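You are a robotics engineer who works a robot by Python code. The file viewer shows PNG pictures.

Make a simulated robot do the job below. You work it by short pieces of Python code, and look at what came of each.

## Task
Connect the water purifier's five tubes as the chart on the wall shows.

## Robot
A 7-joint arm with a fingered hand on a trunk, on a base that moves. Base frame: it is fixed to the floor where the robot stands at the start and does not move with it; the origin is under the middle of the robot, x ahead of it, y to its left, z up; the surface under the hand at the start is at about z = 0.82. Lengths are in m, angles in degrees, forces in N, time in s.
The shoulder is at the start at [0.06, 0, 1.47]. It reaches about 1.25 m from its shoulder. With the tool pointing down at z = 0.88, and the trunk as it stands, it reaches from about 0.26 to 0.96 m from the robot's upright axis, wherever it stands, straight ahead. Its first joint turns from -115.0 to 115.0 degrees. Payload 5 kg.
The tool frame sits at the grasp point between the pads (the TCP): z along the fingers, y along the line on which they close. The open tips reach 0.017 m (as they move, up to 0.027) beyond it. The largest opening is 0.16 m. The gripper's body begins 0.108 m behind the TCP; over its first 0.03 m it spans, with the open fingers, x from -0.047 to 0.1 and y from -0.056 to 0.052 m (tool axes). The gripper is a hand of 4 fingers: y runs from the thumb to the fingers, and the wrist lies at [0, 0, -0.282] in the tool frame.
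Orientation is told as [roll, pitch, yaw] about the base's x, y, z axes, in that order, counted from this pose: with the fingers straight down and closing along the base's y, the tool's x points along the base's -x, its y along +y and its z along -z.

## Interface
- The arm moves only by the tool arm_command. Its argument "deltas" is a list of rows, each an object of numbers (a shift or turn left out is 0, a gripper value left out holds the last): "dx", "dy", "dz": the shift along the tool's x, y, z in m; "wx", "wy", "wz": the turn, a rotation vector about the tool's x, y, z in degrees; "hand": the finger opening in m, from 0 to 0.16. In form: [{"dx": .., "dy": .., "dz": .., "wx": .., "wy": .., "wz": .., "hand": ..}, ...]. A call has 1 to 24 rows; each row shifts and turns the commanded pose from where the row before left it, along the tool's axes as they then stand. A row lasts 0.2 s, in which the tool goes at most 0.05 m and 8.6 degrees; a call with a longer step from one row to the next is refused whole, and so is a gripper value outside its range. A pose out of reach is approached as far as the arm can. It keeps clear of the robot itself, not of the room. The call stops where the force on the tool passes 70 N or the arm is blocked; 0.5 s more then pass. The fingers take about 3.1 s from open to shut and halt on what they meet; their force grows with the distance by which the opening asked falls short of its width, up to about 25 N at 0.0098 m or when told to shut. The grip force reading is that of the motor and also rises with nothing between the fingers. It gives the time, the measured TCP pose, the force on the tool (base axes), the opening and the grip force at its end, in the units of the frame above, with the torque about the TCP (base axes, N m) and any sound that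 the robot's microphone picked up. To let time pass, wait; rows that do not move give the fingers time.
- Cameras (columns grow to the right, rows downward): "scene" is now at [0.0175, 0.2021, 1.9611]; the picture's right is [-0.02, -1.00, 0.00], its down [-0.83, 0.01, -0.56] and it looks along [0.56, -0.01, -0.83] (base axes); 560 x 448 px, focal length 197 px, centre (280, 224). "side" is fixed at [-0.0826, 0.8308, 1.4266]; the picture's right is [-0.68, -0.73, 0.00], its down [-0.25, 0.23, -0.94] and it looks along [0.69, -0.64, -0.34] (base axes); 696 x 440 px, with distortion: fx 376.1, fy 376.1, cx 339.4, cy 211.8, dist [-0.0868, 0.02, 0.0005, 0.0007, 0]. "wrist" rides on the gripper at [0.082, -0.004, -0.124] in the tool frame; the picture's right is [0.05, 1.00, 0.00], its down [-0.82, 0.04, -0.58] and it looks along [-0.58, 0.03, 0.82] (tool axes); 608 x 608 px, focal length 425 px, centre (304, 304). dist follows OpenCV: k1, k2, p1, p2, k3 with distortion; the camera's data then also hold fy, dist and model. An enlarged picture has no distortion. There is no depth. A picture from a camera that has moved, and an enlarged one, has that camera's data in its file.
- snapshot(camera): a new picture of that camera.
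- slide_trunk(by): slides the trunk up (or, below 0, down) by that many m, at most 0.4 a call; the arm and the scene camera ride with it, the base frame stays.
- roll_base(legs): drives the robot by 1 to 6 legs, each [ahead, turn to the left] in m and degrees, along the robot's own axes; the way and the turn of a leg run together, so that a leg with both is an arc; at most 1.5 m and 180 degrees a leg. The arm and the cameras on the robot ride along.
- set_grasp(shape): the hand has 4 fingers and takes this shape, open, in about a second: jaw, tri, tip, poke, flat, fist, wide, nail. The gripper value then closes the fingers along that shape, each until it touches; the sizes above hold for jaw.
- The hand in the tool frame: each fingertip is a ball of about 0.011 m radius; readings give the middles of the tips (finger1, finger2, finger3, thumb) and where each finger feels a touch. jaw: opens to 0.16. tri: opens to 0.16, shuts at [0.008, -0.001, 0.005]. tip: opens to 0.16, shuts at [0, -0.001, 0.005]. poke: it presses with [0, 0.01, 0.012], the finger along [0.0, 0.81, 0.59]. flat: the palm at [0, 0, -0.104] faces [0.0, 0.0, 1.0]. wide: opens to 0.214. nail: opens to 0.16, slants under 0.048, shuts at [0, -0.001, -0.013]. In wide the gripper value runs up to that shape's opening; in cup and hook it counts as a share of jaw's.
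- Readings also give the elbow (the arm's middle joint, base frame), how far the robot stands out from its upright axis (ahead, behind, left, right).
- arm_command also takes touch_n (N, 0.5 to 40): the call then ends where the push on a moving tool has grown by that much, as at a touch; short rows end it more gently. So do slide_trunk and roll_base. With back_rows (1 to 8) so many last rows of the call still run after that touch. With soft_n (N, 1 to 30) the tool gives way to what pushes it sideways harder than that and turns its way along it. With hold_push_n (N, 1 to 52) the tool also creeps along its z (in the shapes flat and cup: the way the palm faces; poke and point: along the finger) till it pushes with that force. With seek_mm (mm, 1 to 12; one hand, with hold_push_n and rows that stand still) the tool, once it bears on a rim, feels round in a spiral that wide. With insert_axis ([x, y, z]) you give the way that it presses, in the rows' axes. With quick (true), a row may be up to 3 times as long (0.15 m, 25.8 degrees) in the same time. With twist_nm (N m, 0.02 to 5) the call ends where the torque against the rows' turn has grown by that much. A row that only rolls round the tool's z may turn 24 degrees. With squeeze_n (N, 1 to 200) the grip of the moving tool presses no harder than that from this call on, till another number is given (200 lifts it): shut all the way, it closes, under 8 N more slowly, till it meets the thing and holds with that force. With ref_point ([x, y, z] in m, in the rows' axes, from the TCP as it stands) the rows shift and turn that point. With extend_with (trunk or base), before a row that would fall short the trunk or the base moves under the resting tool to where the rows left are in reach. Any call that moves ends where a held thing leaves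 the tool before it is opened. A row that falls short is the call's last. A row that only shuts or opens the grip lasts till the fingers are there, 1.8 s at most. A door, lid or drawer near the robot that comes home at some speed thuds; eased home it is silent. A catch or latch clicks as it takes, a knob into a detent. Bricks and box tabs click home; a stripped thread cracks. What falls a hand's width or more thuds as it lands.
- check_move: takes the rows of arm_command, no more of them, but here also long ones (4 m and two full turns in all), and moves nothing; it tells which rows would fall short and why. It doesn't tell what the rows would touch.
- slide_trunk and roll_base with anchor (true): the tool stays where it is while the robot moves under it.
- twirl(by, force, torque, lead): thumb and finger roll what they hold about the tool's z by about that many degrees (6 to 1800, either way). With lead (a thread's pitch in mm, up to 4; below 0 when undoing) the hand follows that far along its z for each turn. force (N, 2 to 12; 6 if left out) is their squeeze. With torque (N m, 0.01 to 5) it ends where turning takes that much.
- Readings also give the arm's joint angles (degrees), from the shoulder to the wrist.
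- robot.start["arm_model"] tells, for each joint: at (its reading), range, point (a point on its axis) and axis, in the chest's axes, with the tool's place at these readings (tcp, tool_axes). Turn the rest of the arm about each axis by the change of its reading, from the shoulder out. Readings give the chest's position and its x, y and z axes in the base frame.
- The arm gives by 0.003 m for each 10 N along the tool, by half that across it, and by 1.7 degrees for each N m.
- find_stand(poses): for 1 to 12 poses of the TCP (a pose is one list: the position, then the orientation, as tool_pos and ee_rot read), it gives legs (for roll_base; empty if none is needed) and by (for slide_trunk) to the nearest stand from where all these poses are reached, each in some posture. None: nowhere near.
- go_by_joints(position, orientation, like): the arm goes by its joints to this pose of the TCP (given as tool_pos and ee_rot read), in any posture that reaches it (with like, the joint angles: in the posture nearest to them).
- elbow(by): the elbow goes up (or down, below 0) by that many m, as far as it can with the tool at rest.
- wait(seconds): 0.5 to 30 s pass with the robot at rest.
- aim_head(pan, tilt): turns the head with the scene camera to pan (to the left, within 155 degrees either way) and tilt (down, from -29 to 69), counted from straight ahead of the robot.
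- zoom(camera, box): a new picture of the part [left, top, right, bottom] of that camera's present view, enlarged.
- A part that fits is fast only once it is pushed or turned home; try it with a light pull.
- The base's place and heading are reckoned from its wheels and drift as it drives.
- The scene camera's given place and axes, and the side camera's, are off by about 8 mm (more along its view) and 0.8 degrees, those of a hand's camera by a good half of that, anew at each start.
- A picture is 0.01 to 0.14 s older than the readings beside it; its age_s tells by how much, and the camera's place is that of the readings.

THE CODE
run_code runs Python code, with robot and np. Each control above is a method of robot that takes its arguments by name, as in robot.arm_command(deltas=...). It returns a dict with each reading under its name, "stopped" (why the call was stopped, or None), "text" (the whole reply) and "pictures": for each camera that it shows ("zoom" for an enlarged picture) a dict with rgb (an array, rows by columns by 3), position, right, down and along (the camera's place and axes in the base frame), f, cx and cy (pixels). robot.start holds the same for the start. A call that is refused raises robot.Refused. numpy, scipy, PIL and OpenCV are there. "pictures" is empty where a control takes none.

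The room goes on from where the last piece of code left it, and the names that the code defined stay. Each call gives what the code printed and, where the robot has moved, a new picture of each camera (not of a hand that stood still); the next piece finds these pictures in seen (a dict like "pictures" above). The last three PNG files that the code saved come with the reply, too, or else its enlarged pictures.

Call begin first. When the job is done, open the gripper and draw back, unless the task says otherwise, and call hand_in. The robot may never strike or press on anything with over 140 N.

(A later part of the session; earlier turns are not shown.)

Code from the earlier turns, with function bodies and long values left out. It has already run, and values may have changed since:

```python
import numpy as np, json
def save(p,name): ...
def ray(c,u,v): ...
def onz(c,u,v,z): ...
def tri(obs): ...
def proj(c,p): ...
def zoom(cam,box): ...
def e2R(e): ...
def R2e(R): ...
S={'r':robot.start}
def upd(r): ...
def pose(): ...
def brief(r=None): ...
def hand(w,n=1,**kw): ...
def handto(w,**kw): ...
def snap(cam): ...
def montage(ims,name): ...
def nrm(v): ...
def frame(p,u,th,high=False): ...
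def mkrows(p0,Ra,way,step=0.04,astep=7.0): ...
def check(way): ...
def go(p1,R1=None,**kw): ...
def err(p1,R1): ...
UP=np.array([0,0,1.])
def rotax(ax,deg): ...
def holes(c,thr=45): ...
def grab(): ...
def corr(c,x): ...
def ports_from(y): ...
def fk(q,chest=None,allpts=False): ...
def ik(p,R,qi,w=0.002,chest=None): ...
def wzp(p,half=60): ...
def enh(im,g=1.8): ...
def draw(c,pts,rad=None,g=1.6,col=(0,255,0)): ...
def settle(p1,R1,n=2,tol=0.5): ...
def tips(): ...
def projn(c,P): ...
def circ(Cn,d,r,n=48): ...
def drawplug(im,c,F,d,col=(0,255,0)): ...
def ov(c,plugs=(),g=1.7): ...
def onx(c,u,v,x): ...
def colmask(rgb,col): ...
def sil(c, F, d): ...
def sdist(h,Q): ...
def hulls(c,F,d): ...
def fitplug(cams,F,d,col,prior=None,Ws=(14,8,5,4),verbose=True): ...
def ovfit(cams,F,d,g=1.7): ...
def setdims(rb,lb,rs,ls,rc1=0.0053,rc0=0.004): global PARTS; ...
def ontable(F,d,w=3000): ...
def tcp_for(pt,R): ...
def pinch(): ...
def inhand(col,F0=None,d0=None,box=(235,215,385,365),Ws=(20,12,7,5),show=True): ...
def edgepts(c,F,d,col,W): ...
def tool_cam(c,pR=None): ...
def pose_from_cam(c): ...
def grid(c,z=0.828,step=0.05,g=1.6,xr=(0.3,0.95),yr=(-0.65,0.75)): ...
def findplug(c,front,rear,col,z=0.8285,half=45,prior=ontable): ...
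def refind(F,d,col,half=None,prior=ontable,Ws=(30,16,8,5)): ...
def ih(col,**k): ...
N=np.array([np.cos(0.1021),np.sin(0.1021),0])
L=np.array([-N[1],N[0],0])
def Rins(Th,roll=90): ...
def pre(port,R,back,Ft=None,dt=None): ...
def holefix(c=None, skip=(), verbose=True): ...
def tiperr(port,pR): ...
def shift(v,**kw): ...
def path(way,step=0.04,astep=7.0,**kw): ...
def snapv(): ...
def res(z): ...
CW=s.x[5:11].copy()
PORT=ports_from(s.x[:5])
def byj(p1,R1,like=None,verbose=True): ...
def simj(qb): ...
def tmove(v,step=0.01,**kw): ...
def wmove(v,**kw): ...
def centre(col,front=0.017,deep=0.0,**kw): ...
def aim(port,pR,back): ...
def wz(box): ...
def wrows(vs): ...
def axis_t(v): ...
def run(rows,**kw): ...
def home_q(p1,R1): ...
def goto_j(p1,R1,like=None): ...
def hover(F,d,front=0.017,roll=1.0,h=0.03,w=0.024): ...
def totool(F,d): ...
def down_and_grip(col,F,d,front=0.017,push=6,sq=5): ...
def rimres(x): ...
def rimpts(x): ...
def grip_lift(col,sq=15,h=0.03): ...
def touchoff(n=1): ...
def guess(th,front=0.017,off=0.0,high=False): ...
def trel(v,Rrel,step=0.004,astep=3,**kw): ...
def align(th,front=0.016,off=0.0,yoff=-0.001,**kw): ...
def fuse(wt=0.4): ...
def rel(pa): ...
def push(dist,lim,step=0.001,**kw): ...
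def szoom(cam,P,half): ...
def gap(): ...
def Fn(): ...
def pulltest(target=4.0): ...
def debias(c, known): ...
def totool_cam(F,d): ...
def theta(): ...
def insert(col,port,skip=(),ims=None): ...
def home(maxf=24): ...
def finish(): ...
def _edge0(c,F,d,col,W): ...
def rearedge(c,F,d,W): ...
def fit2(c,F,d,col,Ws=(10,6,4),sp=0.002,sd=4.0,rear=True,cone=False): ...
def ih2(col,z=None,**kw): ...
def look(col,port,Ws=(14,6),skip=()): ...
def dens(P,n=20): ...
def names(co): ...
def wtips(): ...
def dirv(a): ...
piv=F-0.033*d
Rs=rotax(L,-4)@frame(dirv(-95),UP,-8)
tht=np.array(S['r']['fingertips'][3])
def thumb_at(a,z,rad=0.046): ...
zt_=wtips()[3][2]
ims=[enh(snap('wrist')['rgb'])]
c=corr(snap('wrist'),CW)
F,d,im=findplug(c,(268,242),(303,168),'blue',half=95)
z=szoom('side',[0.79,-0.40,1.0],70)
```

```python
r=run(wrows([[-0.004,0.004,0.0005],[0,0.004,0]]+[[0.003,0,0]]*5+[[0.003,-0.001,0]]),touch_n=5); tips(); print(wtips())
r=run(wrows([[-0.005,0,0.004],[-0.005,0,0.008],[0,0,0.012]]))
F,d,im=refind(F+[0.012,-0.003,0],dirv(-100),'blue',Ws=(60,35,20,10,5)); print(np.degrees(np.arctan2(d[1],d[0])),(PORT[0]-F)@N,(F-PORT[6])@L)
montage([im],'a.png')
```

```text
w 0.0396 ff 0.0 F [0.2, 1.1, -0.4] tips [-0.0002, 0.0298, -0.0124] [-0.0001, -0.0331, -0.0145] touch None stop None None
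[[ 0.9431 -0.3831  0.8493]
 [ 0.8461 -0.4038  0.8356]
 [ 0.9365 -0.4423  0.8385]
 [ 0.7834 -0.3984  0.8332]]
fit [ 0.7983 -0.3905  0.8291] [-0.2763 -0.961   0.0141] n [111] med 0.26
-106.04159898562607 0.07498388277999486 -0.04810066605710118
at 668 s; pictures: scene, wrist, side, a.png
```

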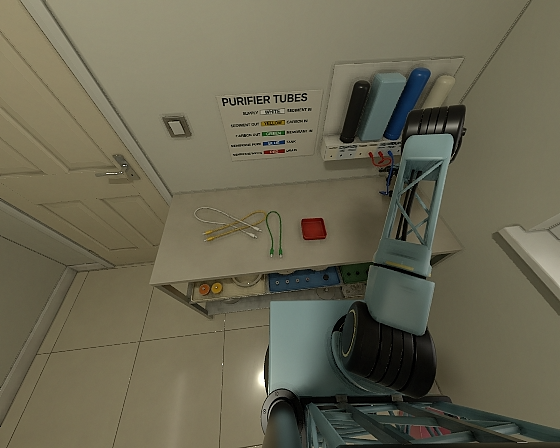

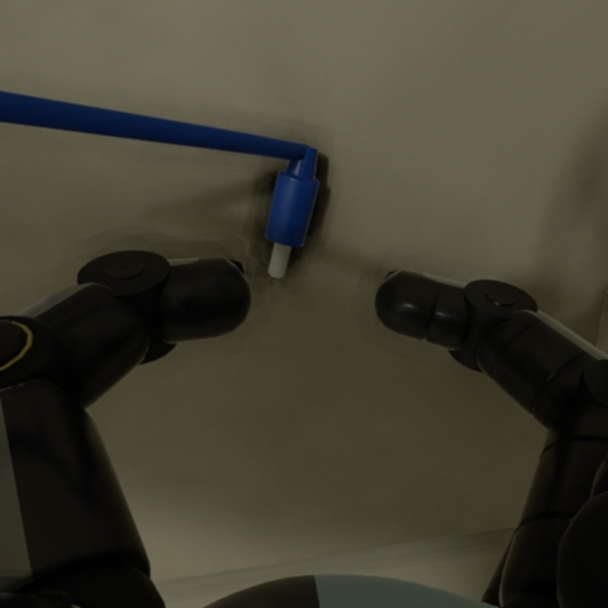

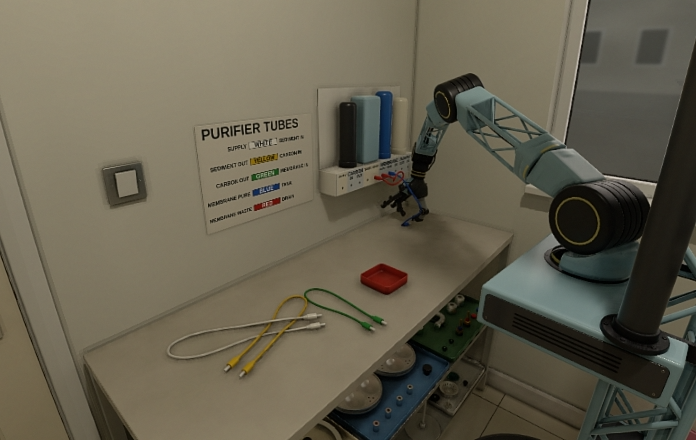

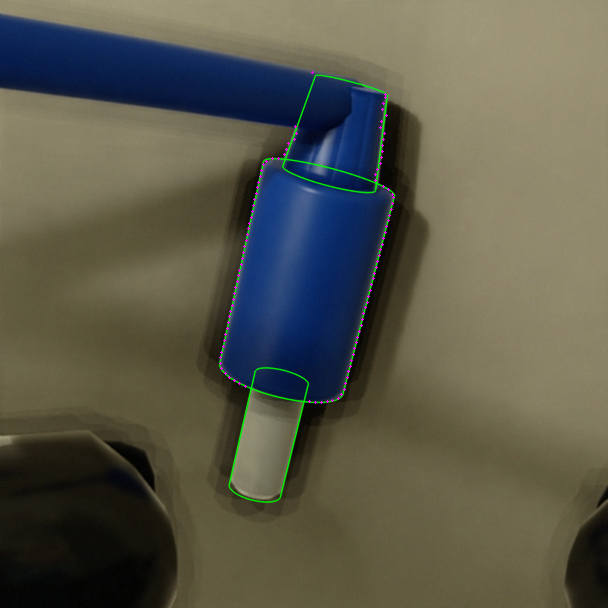

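```python
pB=nrm([d[0],d[1],0]); gp=F-0.016*d
Rg=rotax(pB,-3.0)@frame(pB,UP,-3); print(Rg[:,2],Rg[:,1])
r=handto(0.024)
p1=tcp_for([gp[0],gp[1],0.858],Rg)-0.002*Rg[:,0]
r=path([(p1,Rg)],step=0.006,astep=3,touch_n=4); brief()
F,d,im=refind(F,d,'blue'); z=szoom('side',[0.79,-0.40,1.0],70); z3=szoom('scene',[0.79,-0.38,1.0],40)
montage([im,enh(z['rgb']),enh(z3['rgb'])],'a.png')
```

```text
[-0.0358  0.0647 -0.9973] [ 0.9597 -0.276  -0.0523]
t 671.1 pos [0.8018, -0.3763, 0.8438] rot [-3.2, 3.2, -106.2] F [0.4, -0.5, 0.3] T [-0.07, 0.02, 0.0] w 0.0239 ff 0.1 stop None
   q [12.7, 64.6, -29.6, 66.3, 33.5, 61.1, -30.0] elbow [0.5098, -0.122, 1.3488]
fit [ 0.8021 -0.3903  0.8276] [-0.2694 -0.9615 -0.0536] n [101] med 0.21
at 672 s; pictures: scene, wrist, side, a.png
```

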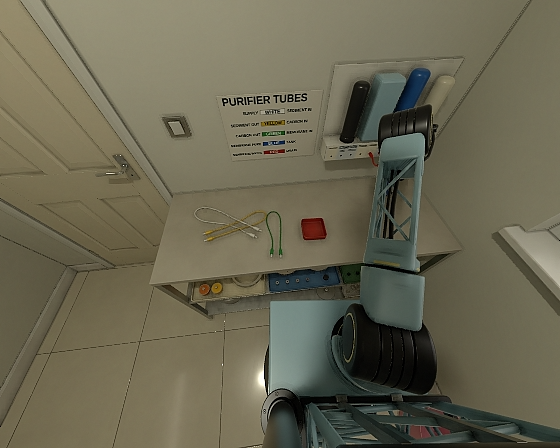

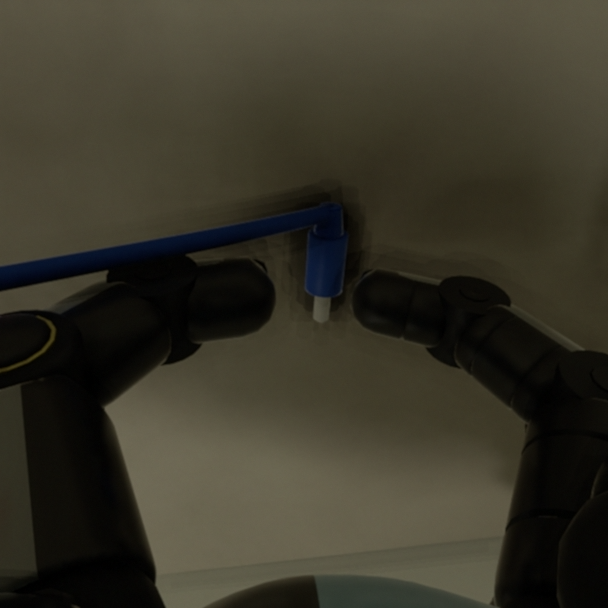

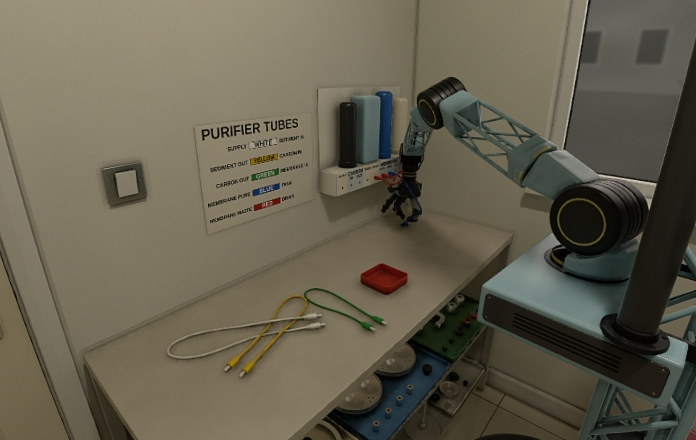

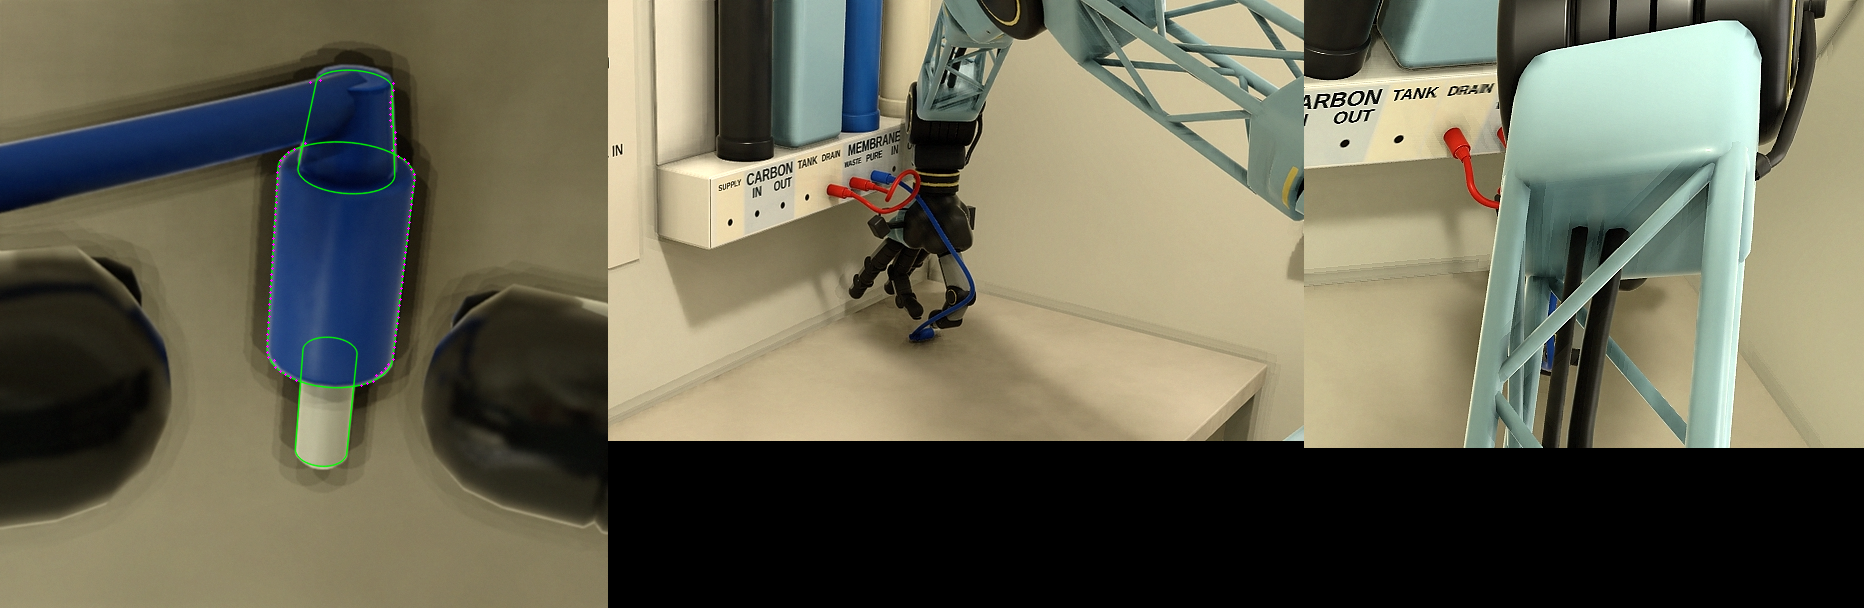

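```python
pB=nrm([d[0],d[1],0]); gp=F-0.016*d
Rg=rotax(pB,2.5)@frame(pB,UP,-2); print(Rg[:,2],Rg[:,1])
p1=tcp_for([gp[0],gp[1],0.848],Rg)-0.001*Rg[:,0]
r=path([(p1,Rg)],step=0.004,astep=2,touch_n=4); brief()
ims=down_and_grip('blue',F,d,front=0.0165); print(wtips())
F,d,im=refind(F,d,'blue'); ims.append(im); totool_cam(F,d); print(S['Ft'],S['dt'])
montage(ims,'a.png')
```

```text
[ 0.0514  0.0218 -0.9984] [ 0.962  -0.2695  0.0436]
t 672.8 pos [0.8087, -0.3771, 0.837] rot [2.2, 1.8, -105.1] F [-0.4, -0.1, 0.0] T [-0.02, -0.03, 0.02] w 0.0239 ff 0.0 stop None
   q [11.9, 62.7, -28.5, 71.5, 35.2, 52.6, -32.9] elbow [0.5057, -0.1146, 1.3612]
fit [ 0.8004 -0.3896  0.8283] [-0.2679 -0.9621 -0.0513] n [97] med 0.24
STOPPED stopped in row 6: the force on the tool changed by as much as was asked; the commanded pos
w 0.024 ff 0.0 F [-0.1, 0.3, 0.6] tips [-0.0001, 0.0222, -0.0109] [0.0, -0.0235, -0.014] touch [None, None, None, [0.0002, -0.0241, -0.0013]] stop stopped in row 6: the force on the tool changed by as much as was asked; the commanded pose now lies on the row's line, as far along as the tool got None
[ 0.8054 -0.3728  0.8319]
[[ 0.9353 -0.3773  0.8399]
 [ 0.8279 -0.379   0.8307]
 [ 0.9187 -0.4343  0.8382]
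 [ 0.7837 -0.3669  0.8321]]
fit [ 0.8002 -0.3897  0.8277] [-0.2593 -0.9654 -0.0266] n [94] med 0.46
[-0.0172 -0.0017 -0.0091] [-1.      0.0039 -0.0041]
at 676 s; pictures: scene, wrist, side, a.png
```

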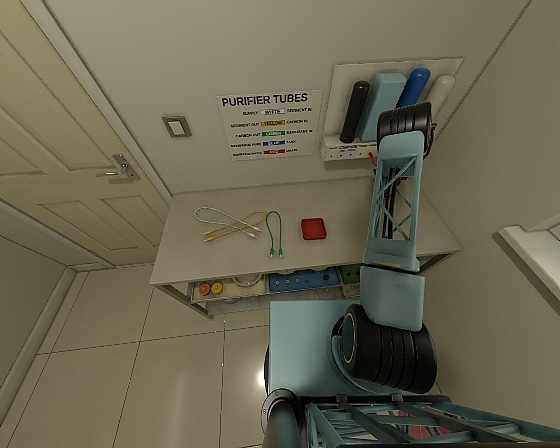

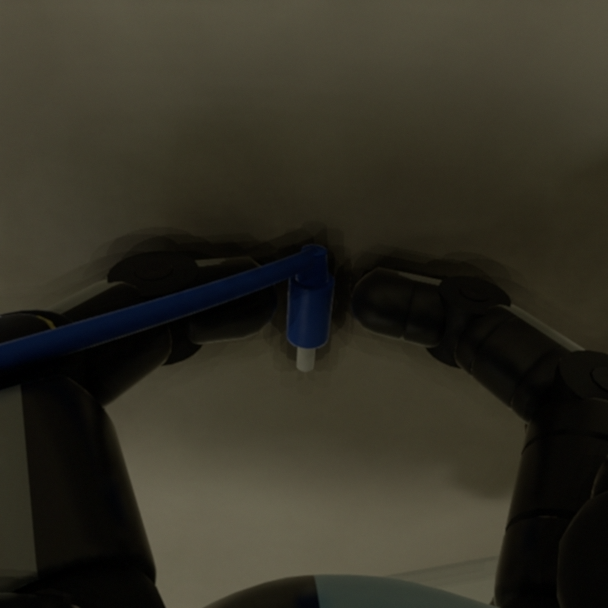

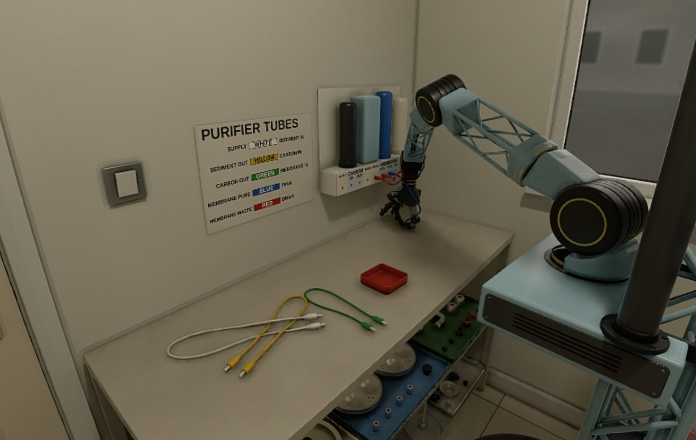

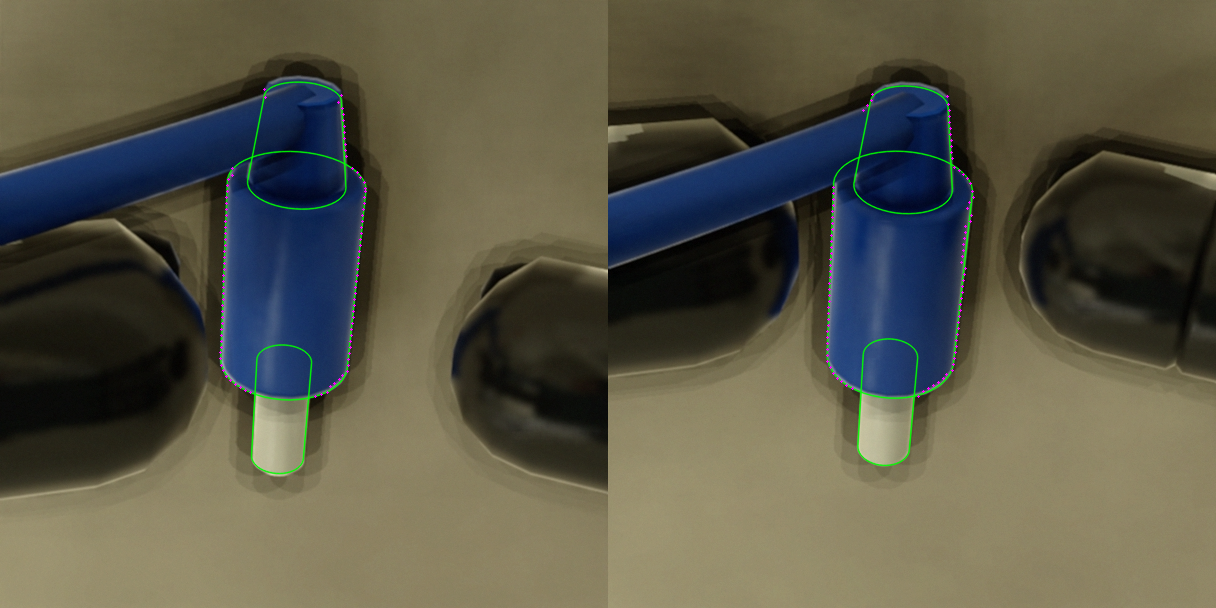

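```python
S['nostem']=False
im=grip_lift('blue',sq=20,h=0.015); touchoff(); print(S['r']['fingertips'])
montage([im],'a.png')
```

```text
w 0.009 ff 4.8 F [3.6, -1.4, 4.3] tips [-0.0005, 0.0131, -0.0113] [0.0001, -0.0196, -0.0143] touch [[0.0298, 0.1077, 0.006], [0.001, 0.0055, -0.01], [-0.0311, 0.112, 0.0044], [-0.0002, -0.0081, -0.011]] stop None None
w 0.0074 ff 20.1 F [0.0, 0.7, 0.6] tips [-0.0002, 0.013, -0.0119] [0.0, -0.0175, -0.014] touch [None, [-0.0002, 0.0059, -0.0105], None, [0.0, -0.0078, -0.0114]] stop None None
inhand F [-0.0188 -0.0017 -0.007 ] d [-0.9988  0.0306 -0.0393] theta -2.3 yaw 1.8 front 18.5 off [-0.3009 -1.2503  6.6769] n 75
touch mid [ -0.1   -0.95 -10.95] -> offset [-0.175   3.5875]
[[0.0297, 0.0988, 0.0032], [-0.0002, 0.013, -0.0119], [-0.0303, 0.0979, 0.0037], [0.0, -0.0175, -0.014]]
at 679 s; pictures: scene, wrist, side, a.png
```

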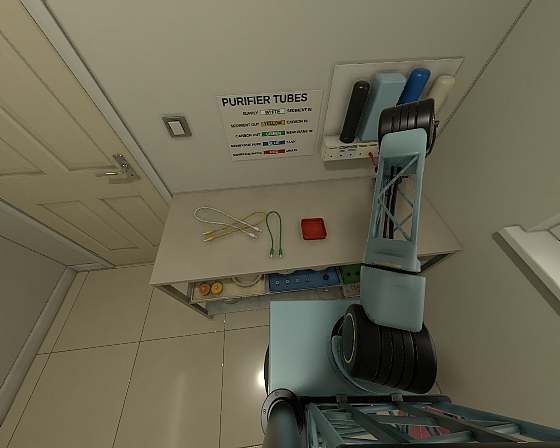

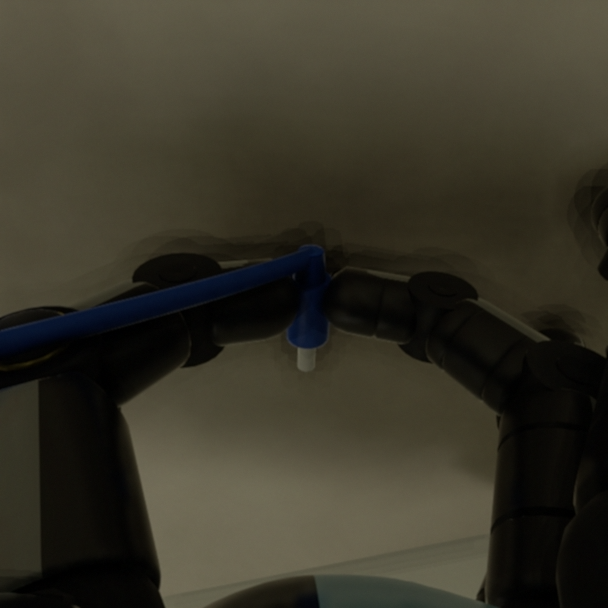

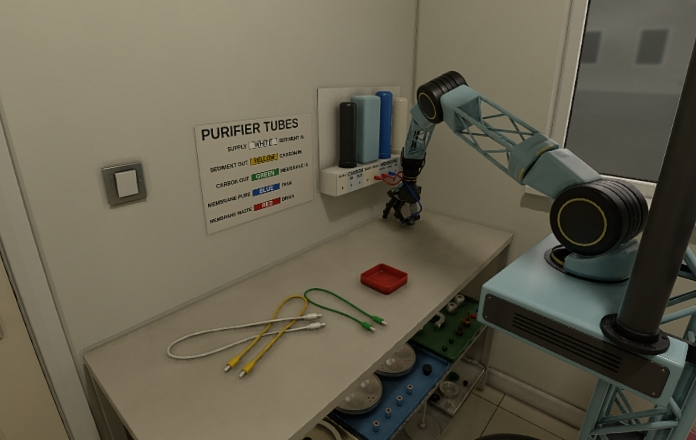

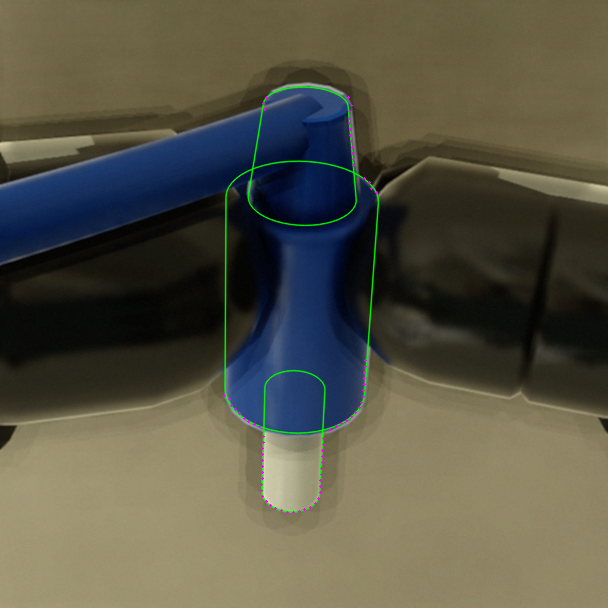

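```python
r=wmove(-0.015*L,step=0.008); r=wmove(-0.06*N-0.015*L,step=0.01); tips()
r=hand(0.0,squeeze_n=3); tips()
r=wmove([0,0,-0.012],step=0.003,touch_n=3); tips(); print(pinch())
r=hand(0.0,n=6,hold_push_n=10,squeeze_n=3); tips(); print(pinch(), r['fingertips'])
im=ih('blue'); touchoff()
montage([im],'a.png')
```

```text
w 0.006 ff 19.6 F [-0.4, -0.7, -0.6] tips [-0.0002, 0.013, -0.0119] [0.0, -0.0175, -0.014] touch [None, [0.0004, 0.0062, -0.0103], None, [0.0002, -0.0081, -0.0105]] stop None None
w 0.006 ff 5.7 F [0.4, -0.3, -0.3] tips [0.0008, 0.013, -0.0106] [-0.0006, -0.0185, -0.0137] touch [None, [0.0002, 0.0058, -0.0092], None, [0.0001, -0.0078, -0.0097]] stop None None
w 0.0068 ff 3.6 F [-0.1, -0.7, 2.0] tips [0.0002, 0.0141, -0.0108] [0.0001, -0.0177, -0.0136] touch [None, [-0.0001, 0.006, -0.0085], [-0.0312, 0.1101, 0.0053], [0.0004, -0.0084, -0.0102]] stop None None
[ 0.7493 -0.4082  0.8335]
w 0.0077 ff 3.1 F [-2.4, 2.5, 10.5] tips [0.0002, 0.0141, -0.0108] [-0.0003, -0.0178, -0.0139] touch [None, [0.0001, 0.0061, -0.0087], [-0.032, 0.1097, 0.0044], [-0.0005, -0.0087, -0.0085]] stop None None
[ 0.7478 -0.4096  0.8326] [[0.0298, 0.1097, -0.0038], [0.0002, 0.0141, -0.0108], [-0.0302, 0.1106, -0.0036], [-0.0003, -0.0178, -0.0139]]
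inhand F [-0.0183 -0.0014 -0.0074] d [-0.9993  0.0224 -0.0298] theta -1.7 yaw 1.3 front 18.1 off [-0.2001 -0.8186  6.1051] n 79
touch mid [-0.2 -1.3 -8.6] -> offset [-0.35  7.7 ]
at 685 s; pictures: scene, wrist, side, a.png
```

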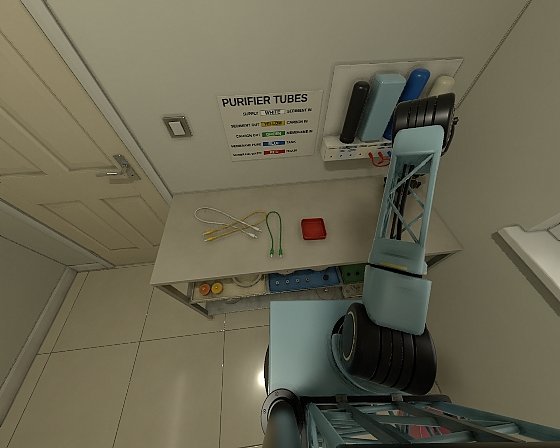

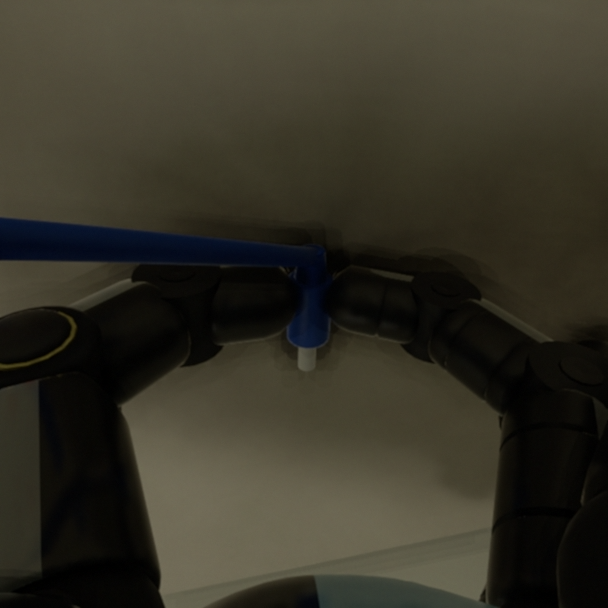

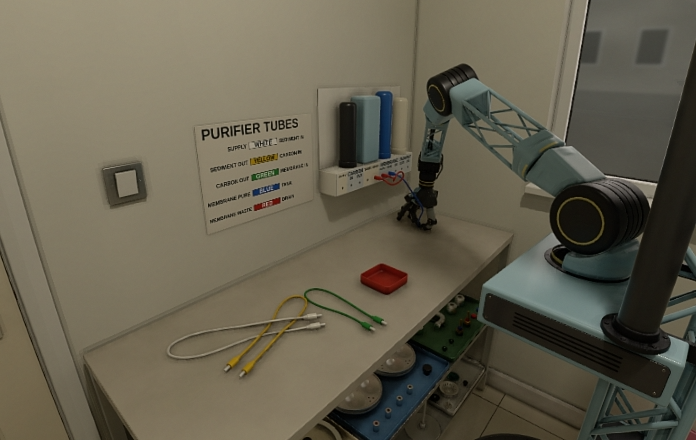

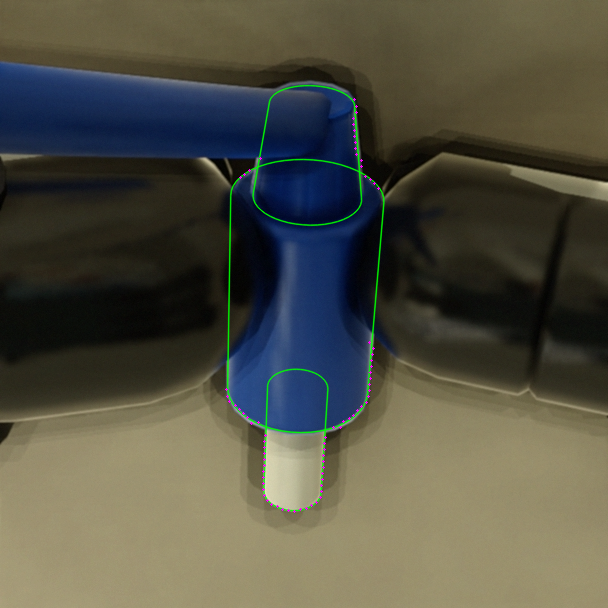

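```python
r=hand(0.017,n=2); tips(); print(pinch(), r['fingertips'])
r=hand(0.017,n=5,hold_push_n=8); tips(); print(pinch(), r['fingertips'])
im0=ih('blue')
r=hand(0.0,n=2,squeeze_n=6,hold_push_n=10); tips(); print(pinch(), r['fingertips'])
im=ih('blue'); touchoff()
montage([im0,im],'a.png')
```

```text
w 0.0162 ff 0.0 F [0.0, 0.3, 0.0] tips [-0.0001, 0.0188, -0.0106] [0.0004, -0.0227, -0.0139] touch [None, None, [-0.0303, 0.1102, 0.0059], None] stop None None
[ 0.7489 -0.4096  0.8336] [[0.0298, 0.1097, -0.0038], [-0.0001, 0.0188, -0.0106], [-0.0302, 0.1097, -0.004], [0.0004, -0.0227, -0.0139]]
w 0.0161 ff 0.1 F [-3.6, 0.1, 8.8] tips [-0.0001, 0.0188, -0.0106] [-0.0001, -0.0211, -0.0134] touch [[0.0304, 0.1087, 0.0061], None, [-0.0311, 0.1098, 0.0048], [0.0002, -0.0218, -0.002]] stop None None
[ 0.7497 -0.409   0.8318] [[0.0298, 0.1097, -0.0038], [-0.0001, 0.0188, -0.0106], [-0.0301, 0.1105, -0.0043], [-0.0001, -0.0211, -0.0134]]
inhand F [-0.0241 -0.0003  0.0011] d [-0.9962 -0.0307  0.0814] theta 4.7 yaw -1.8 front 25.2 off [ 0.9365  1.4745 12.0189] n 39
w 0.0113 ff 6.0 F [1.0, -0.2, 10.2] tips [-0.0005, 0.0145, -0.0123] [0.0, -0.0186, -0.0151] touch [[0.0301, 0.1085, 0.0064], [0.0016, 0.0063, -0.0106], [-0.0309, 0.1115, 0.0041], [-0.0007, -0.014, -0.0073]] stop None None
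[ 0.7513 -0.4099  0.8308] [[0.0296, 0.1092, -0.0029], [-0.0005, 0.0145, -0.0123], [-0.0295, 0.1129, -0.0054], [0.0, -0.0186, -0.0151]]
inhand F [-0.0128 -0.0032 -0.0095] d [-0.9941 -0.1058 -0.0237] theta -1.4 yaw -6.1 front 12.8 off [-0.0062 -0.7986  3.8232] n 65
touch mid [ 0.45 -3.85 -8.95] -> offset [0.7875 7.0875]
at 691 s; pictures: scene, wrist, side, a.png
```

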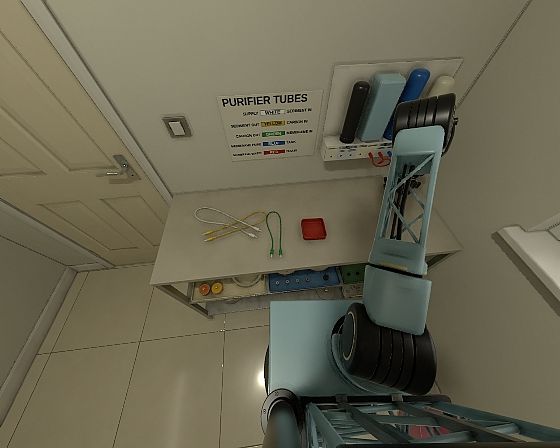

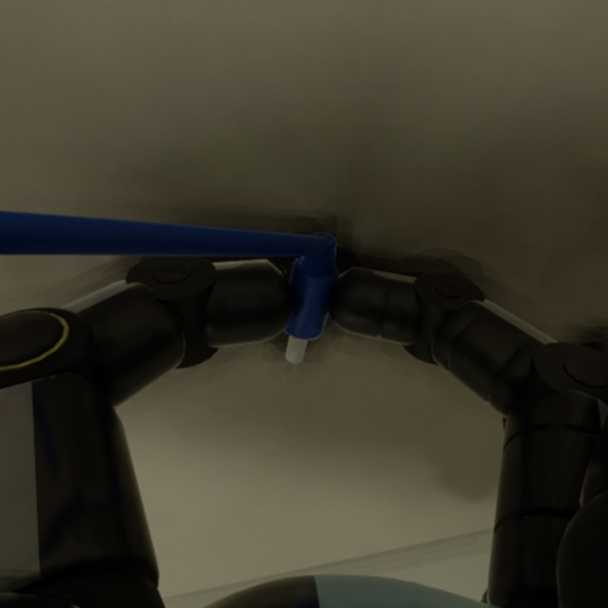

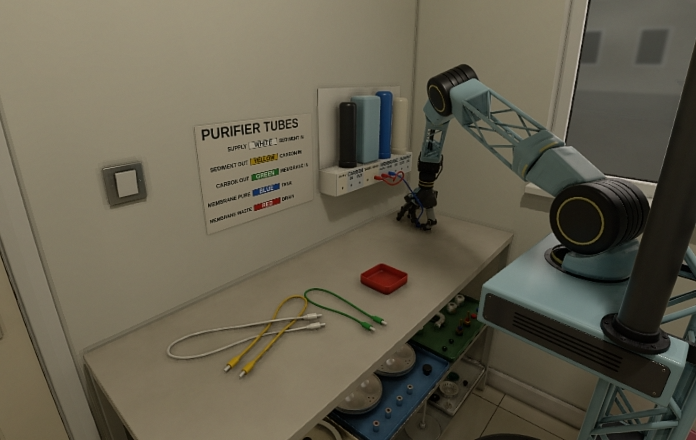

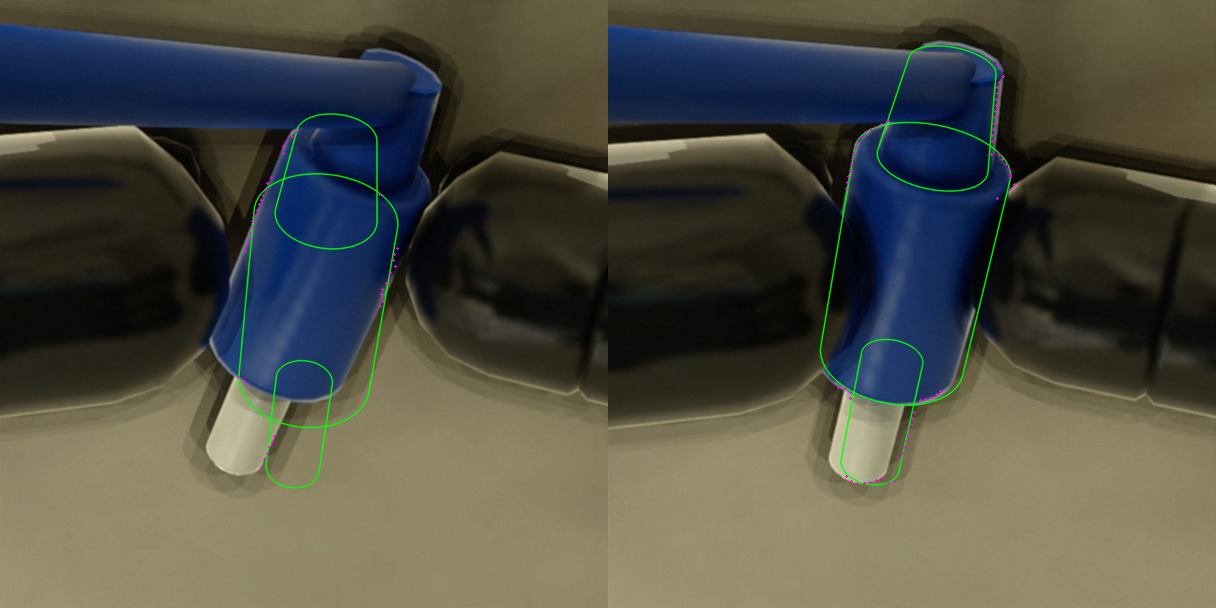

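```python
r=hand(0.0,n=1,squeeze_n=10,hold_push_n=10); tips()
r=wmove([0,0,0.03],step=0.008); r=hand(0.0,squeeze_n=20); tips()
im=ih('blue',Ws=(20,12,6,4)); touchoff()
montage([im],'a.png')
```

```text
w 0.0099 ff 10.3 F [1.9, -1.2, 11.5] tips [-0.0001, 0.0144, -0.0125] [0.0002, -0.0184, -0.015] touch [[0.0308, 0.1063, 0.007], [0.0009, 0.0062, -0.0098], [-0.0303, 0.1089, 0.0046], [-0.0003, -0.0122, -0.0083]] stop None None
w 0.0082 ff 20.1 F [-0.8, -0.4, -0.4] tips [-0.0001, 0.0144, -0.0125] [0.0, -0.0175, -0.0149] touch [None, [0.0006, 0.0066, -0.0104], None, [-0.0015, -0.0084, -0.0126]] stop None None
inhand F [-0.0142 -0.0032 -0.007 ] d [-0.9923 -0.1157 -0.0439] theta -2.5 yaw -6.6 front 14.1 off [-0.2201 -0.6121  6.5887] n 88
touch mid [ -0.45  -0.9  -11.5 ] -> offset [-0.7875  2.625 ]
at 693 s; pictures: scene, wrist, side, a.png
```

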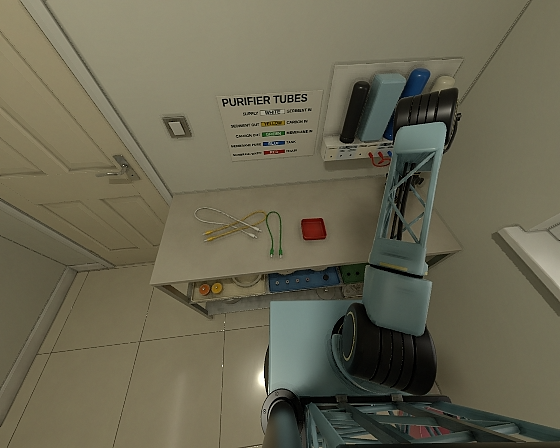

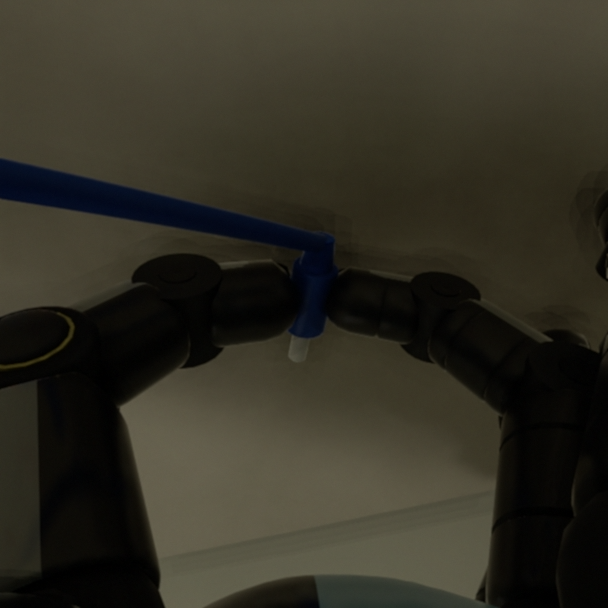

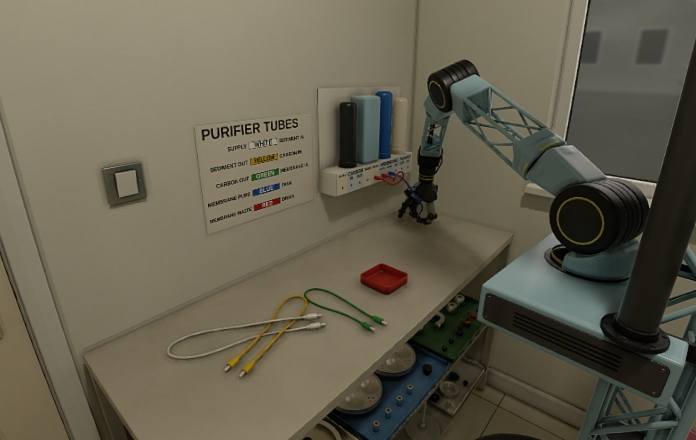

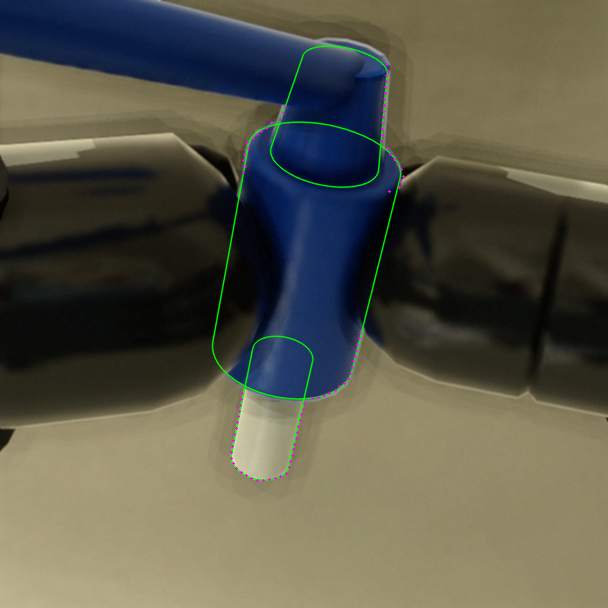

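```python
pc=pinch(); Ra=rotax(dirv(-160),2)@frame(dirv(-160),UP,0)
Pa=pc-0.02*N-0.01*L; Pb=PORT[6]-0.235*N-0.06*L; Pb[2]=0.89
r=path([(tcp_for(Pa,Ra),Ra),(tcp_for(Pb,Ra),Ra)],step=0.02,astep=6); tips(); brief()
z=szoom('side',[0.72,-0.38,0.98],60); z3=szoom('scene',[0.72,-0.38,0.98],50)
im=ih('blue',Ws=(12,6,4))
montage([im,enh(z['rgb']),enh(z3['rgb'])],'a.png')
```

```text
w 0.0077 ff 20.1 F [0.4, 0.3, -0.9] tips [-0.0001, 0.0144, -0.0125] [0.0, -0.0175, -0.0149] touch [None, [0.0011, 0.006, -0.0099], None, [-0.0016, -0.0082, -0.0116]] stop None None
t 696.9 pos [0.6395, -0.4176, 0.879] rot [1.7, 0.3, -160.1] F [0.4, 0.3, -0.9] T [0.01, 0.01, 0.0] w 0.0077 ff 20.1 stop None
   q [7.6, 52.9, -40.7, 96.1, 44.5, 46.6, 1.9] elbow [0.473, -0.0828, 1.4439]
inhand F [-0.0135 -0.003  -0.0075] d [-0.9936 -0.1098 -0.0273] theta -1.6 yaw -6.3 front 13.5 off [-0.0988 -0.5555  5.8372] n 89
at 697 s; pictures: scene, wrist, side, a.png
```

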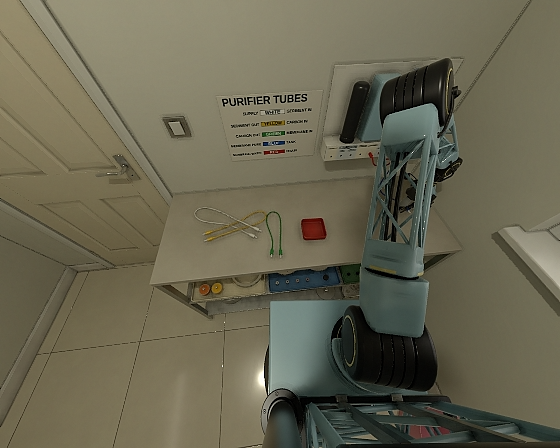

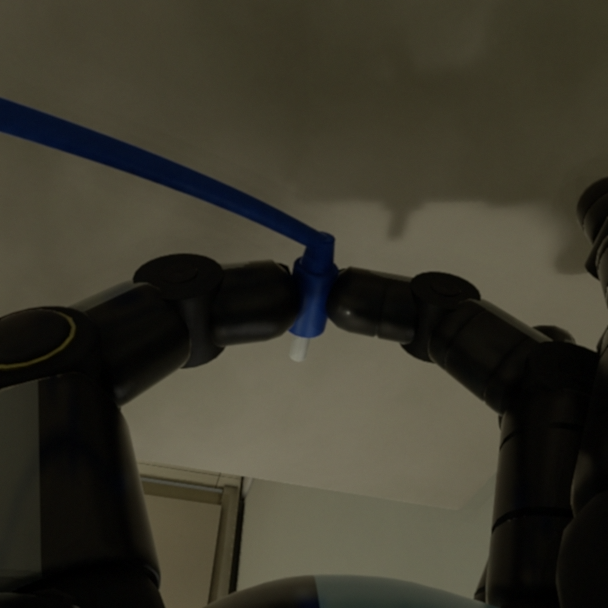

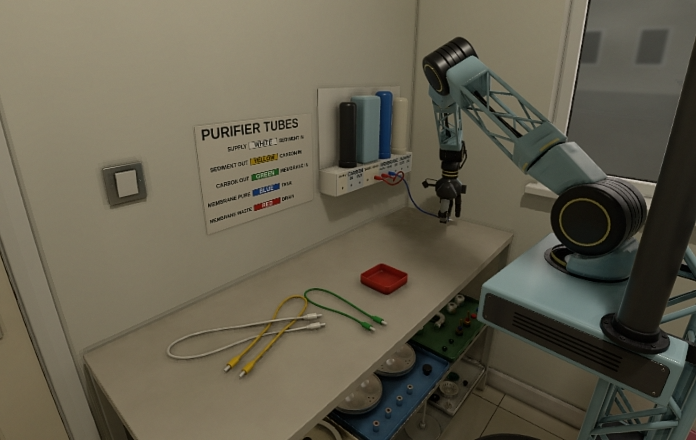

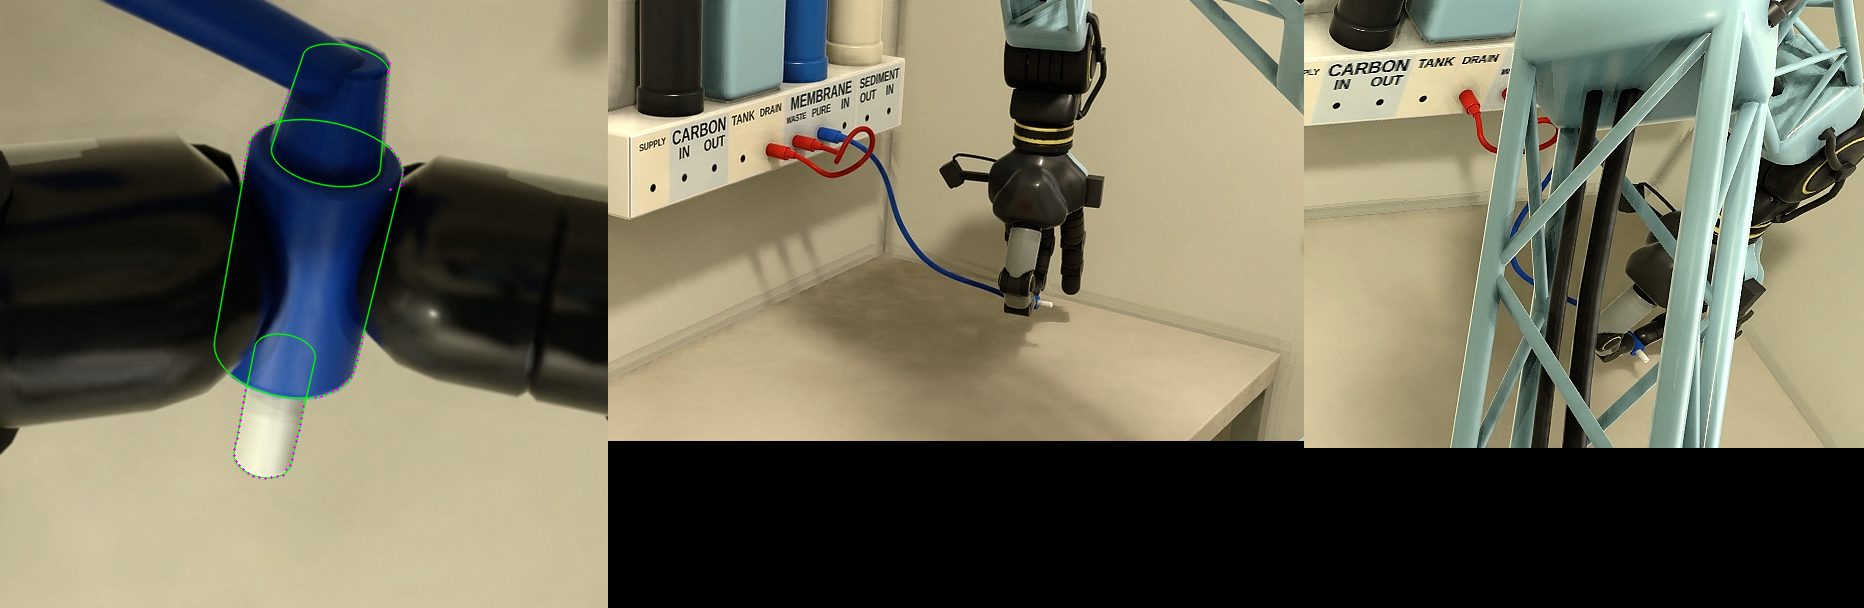

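```python
Pb=PORT[6]-0.23*N+0.02*L; Pb[2]=1.09
Rb=frame(dirv(-120),UP,0)
r=path([(tcp_for(Pb,Rb),Rb)],step=0.035,astep=8); tips(); brief()
z=szoom('side',[0.72,-0.33,1.02],60); z3=szoom('scene',[0.72,-0.33,1.02],50)
im=ih('blue',Ws=(12,6,4))
montage([im,enh(z['rgb']),enh(z3['rgb'])],'a.png')
```

```text
w 0.0076 ff 19.8 F [0.5, -0.1, 0.2] tips [-0.0001, 0.0144, -0.0125] [0.0, -0.0175, -0.0149] touch [None, [-0.0001, 0.0063, -0.01], None, [-0.0011, -0.0079, -0.0117]] stop None None
t 698.9 pos [0.6392, -0.3407, 1.0781] rot [0.0, -0.3, -120.3] F [0.5, -0.1, 0.2] T [0.02, 0.02, -0.03] w 0.0076 ff 19.8 stop None
   q [-0.5, 33.9, -42.6, 97.6, 25.7, 58.7, -20.6] elbow [0.3655, -0.0281, 1.5687]
inhand F [-0.0135 -0.0029 -0.0073] d [-0.9946 -0.1017 -0.0207] theta -1.2 yaw -5.8 front 13.5 off [-0.0712 -0.5221  5.9946] n 96
at 700 s; pictures: scene, wrist, side, a.png
```

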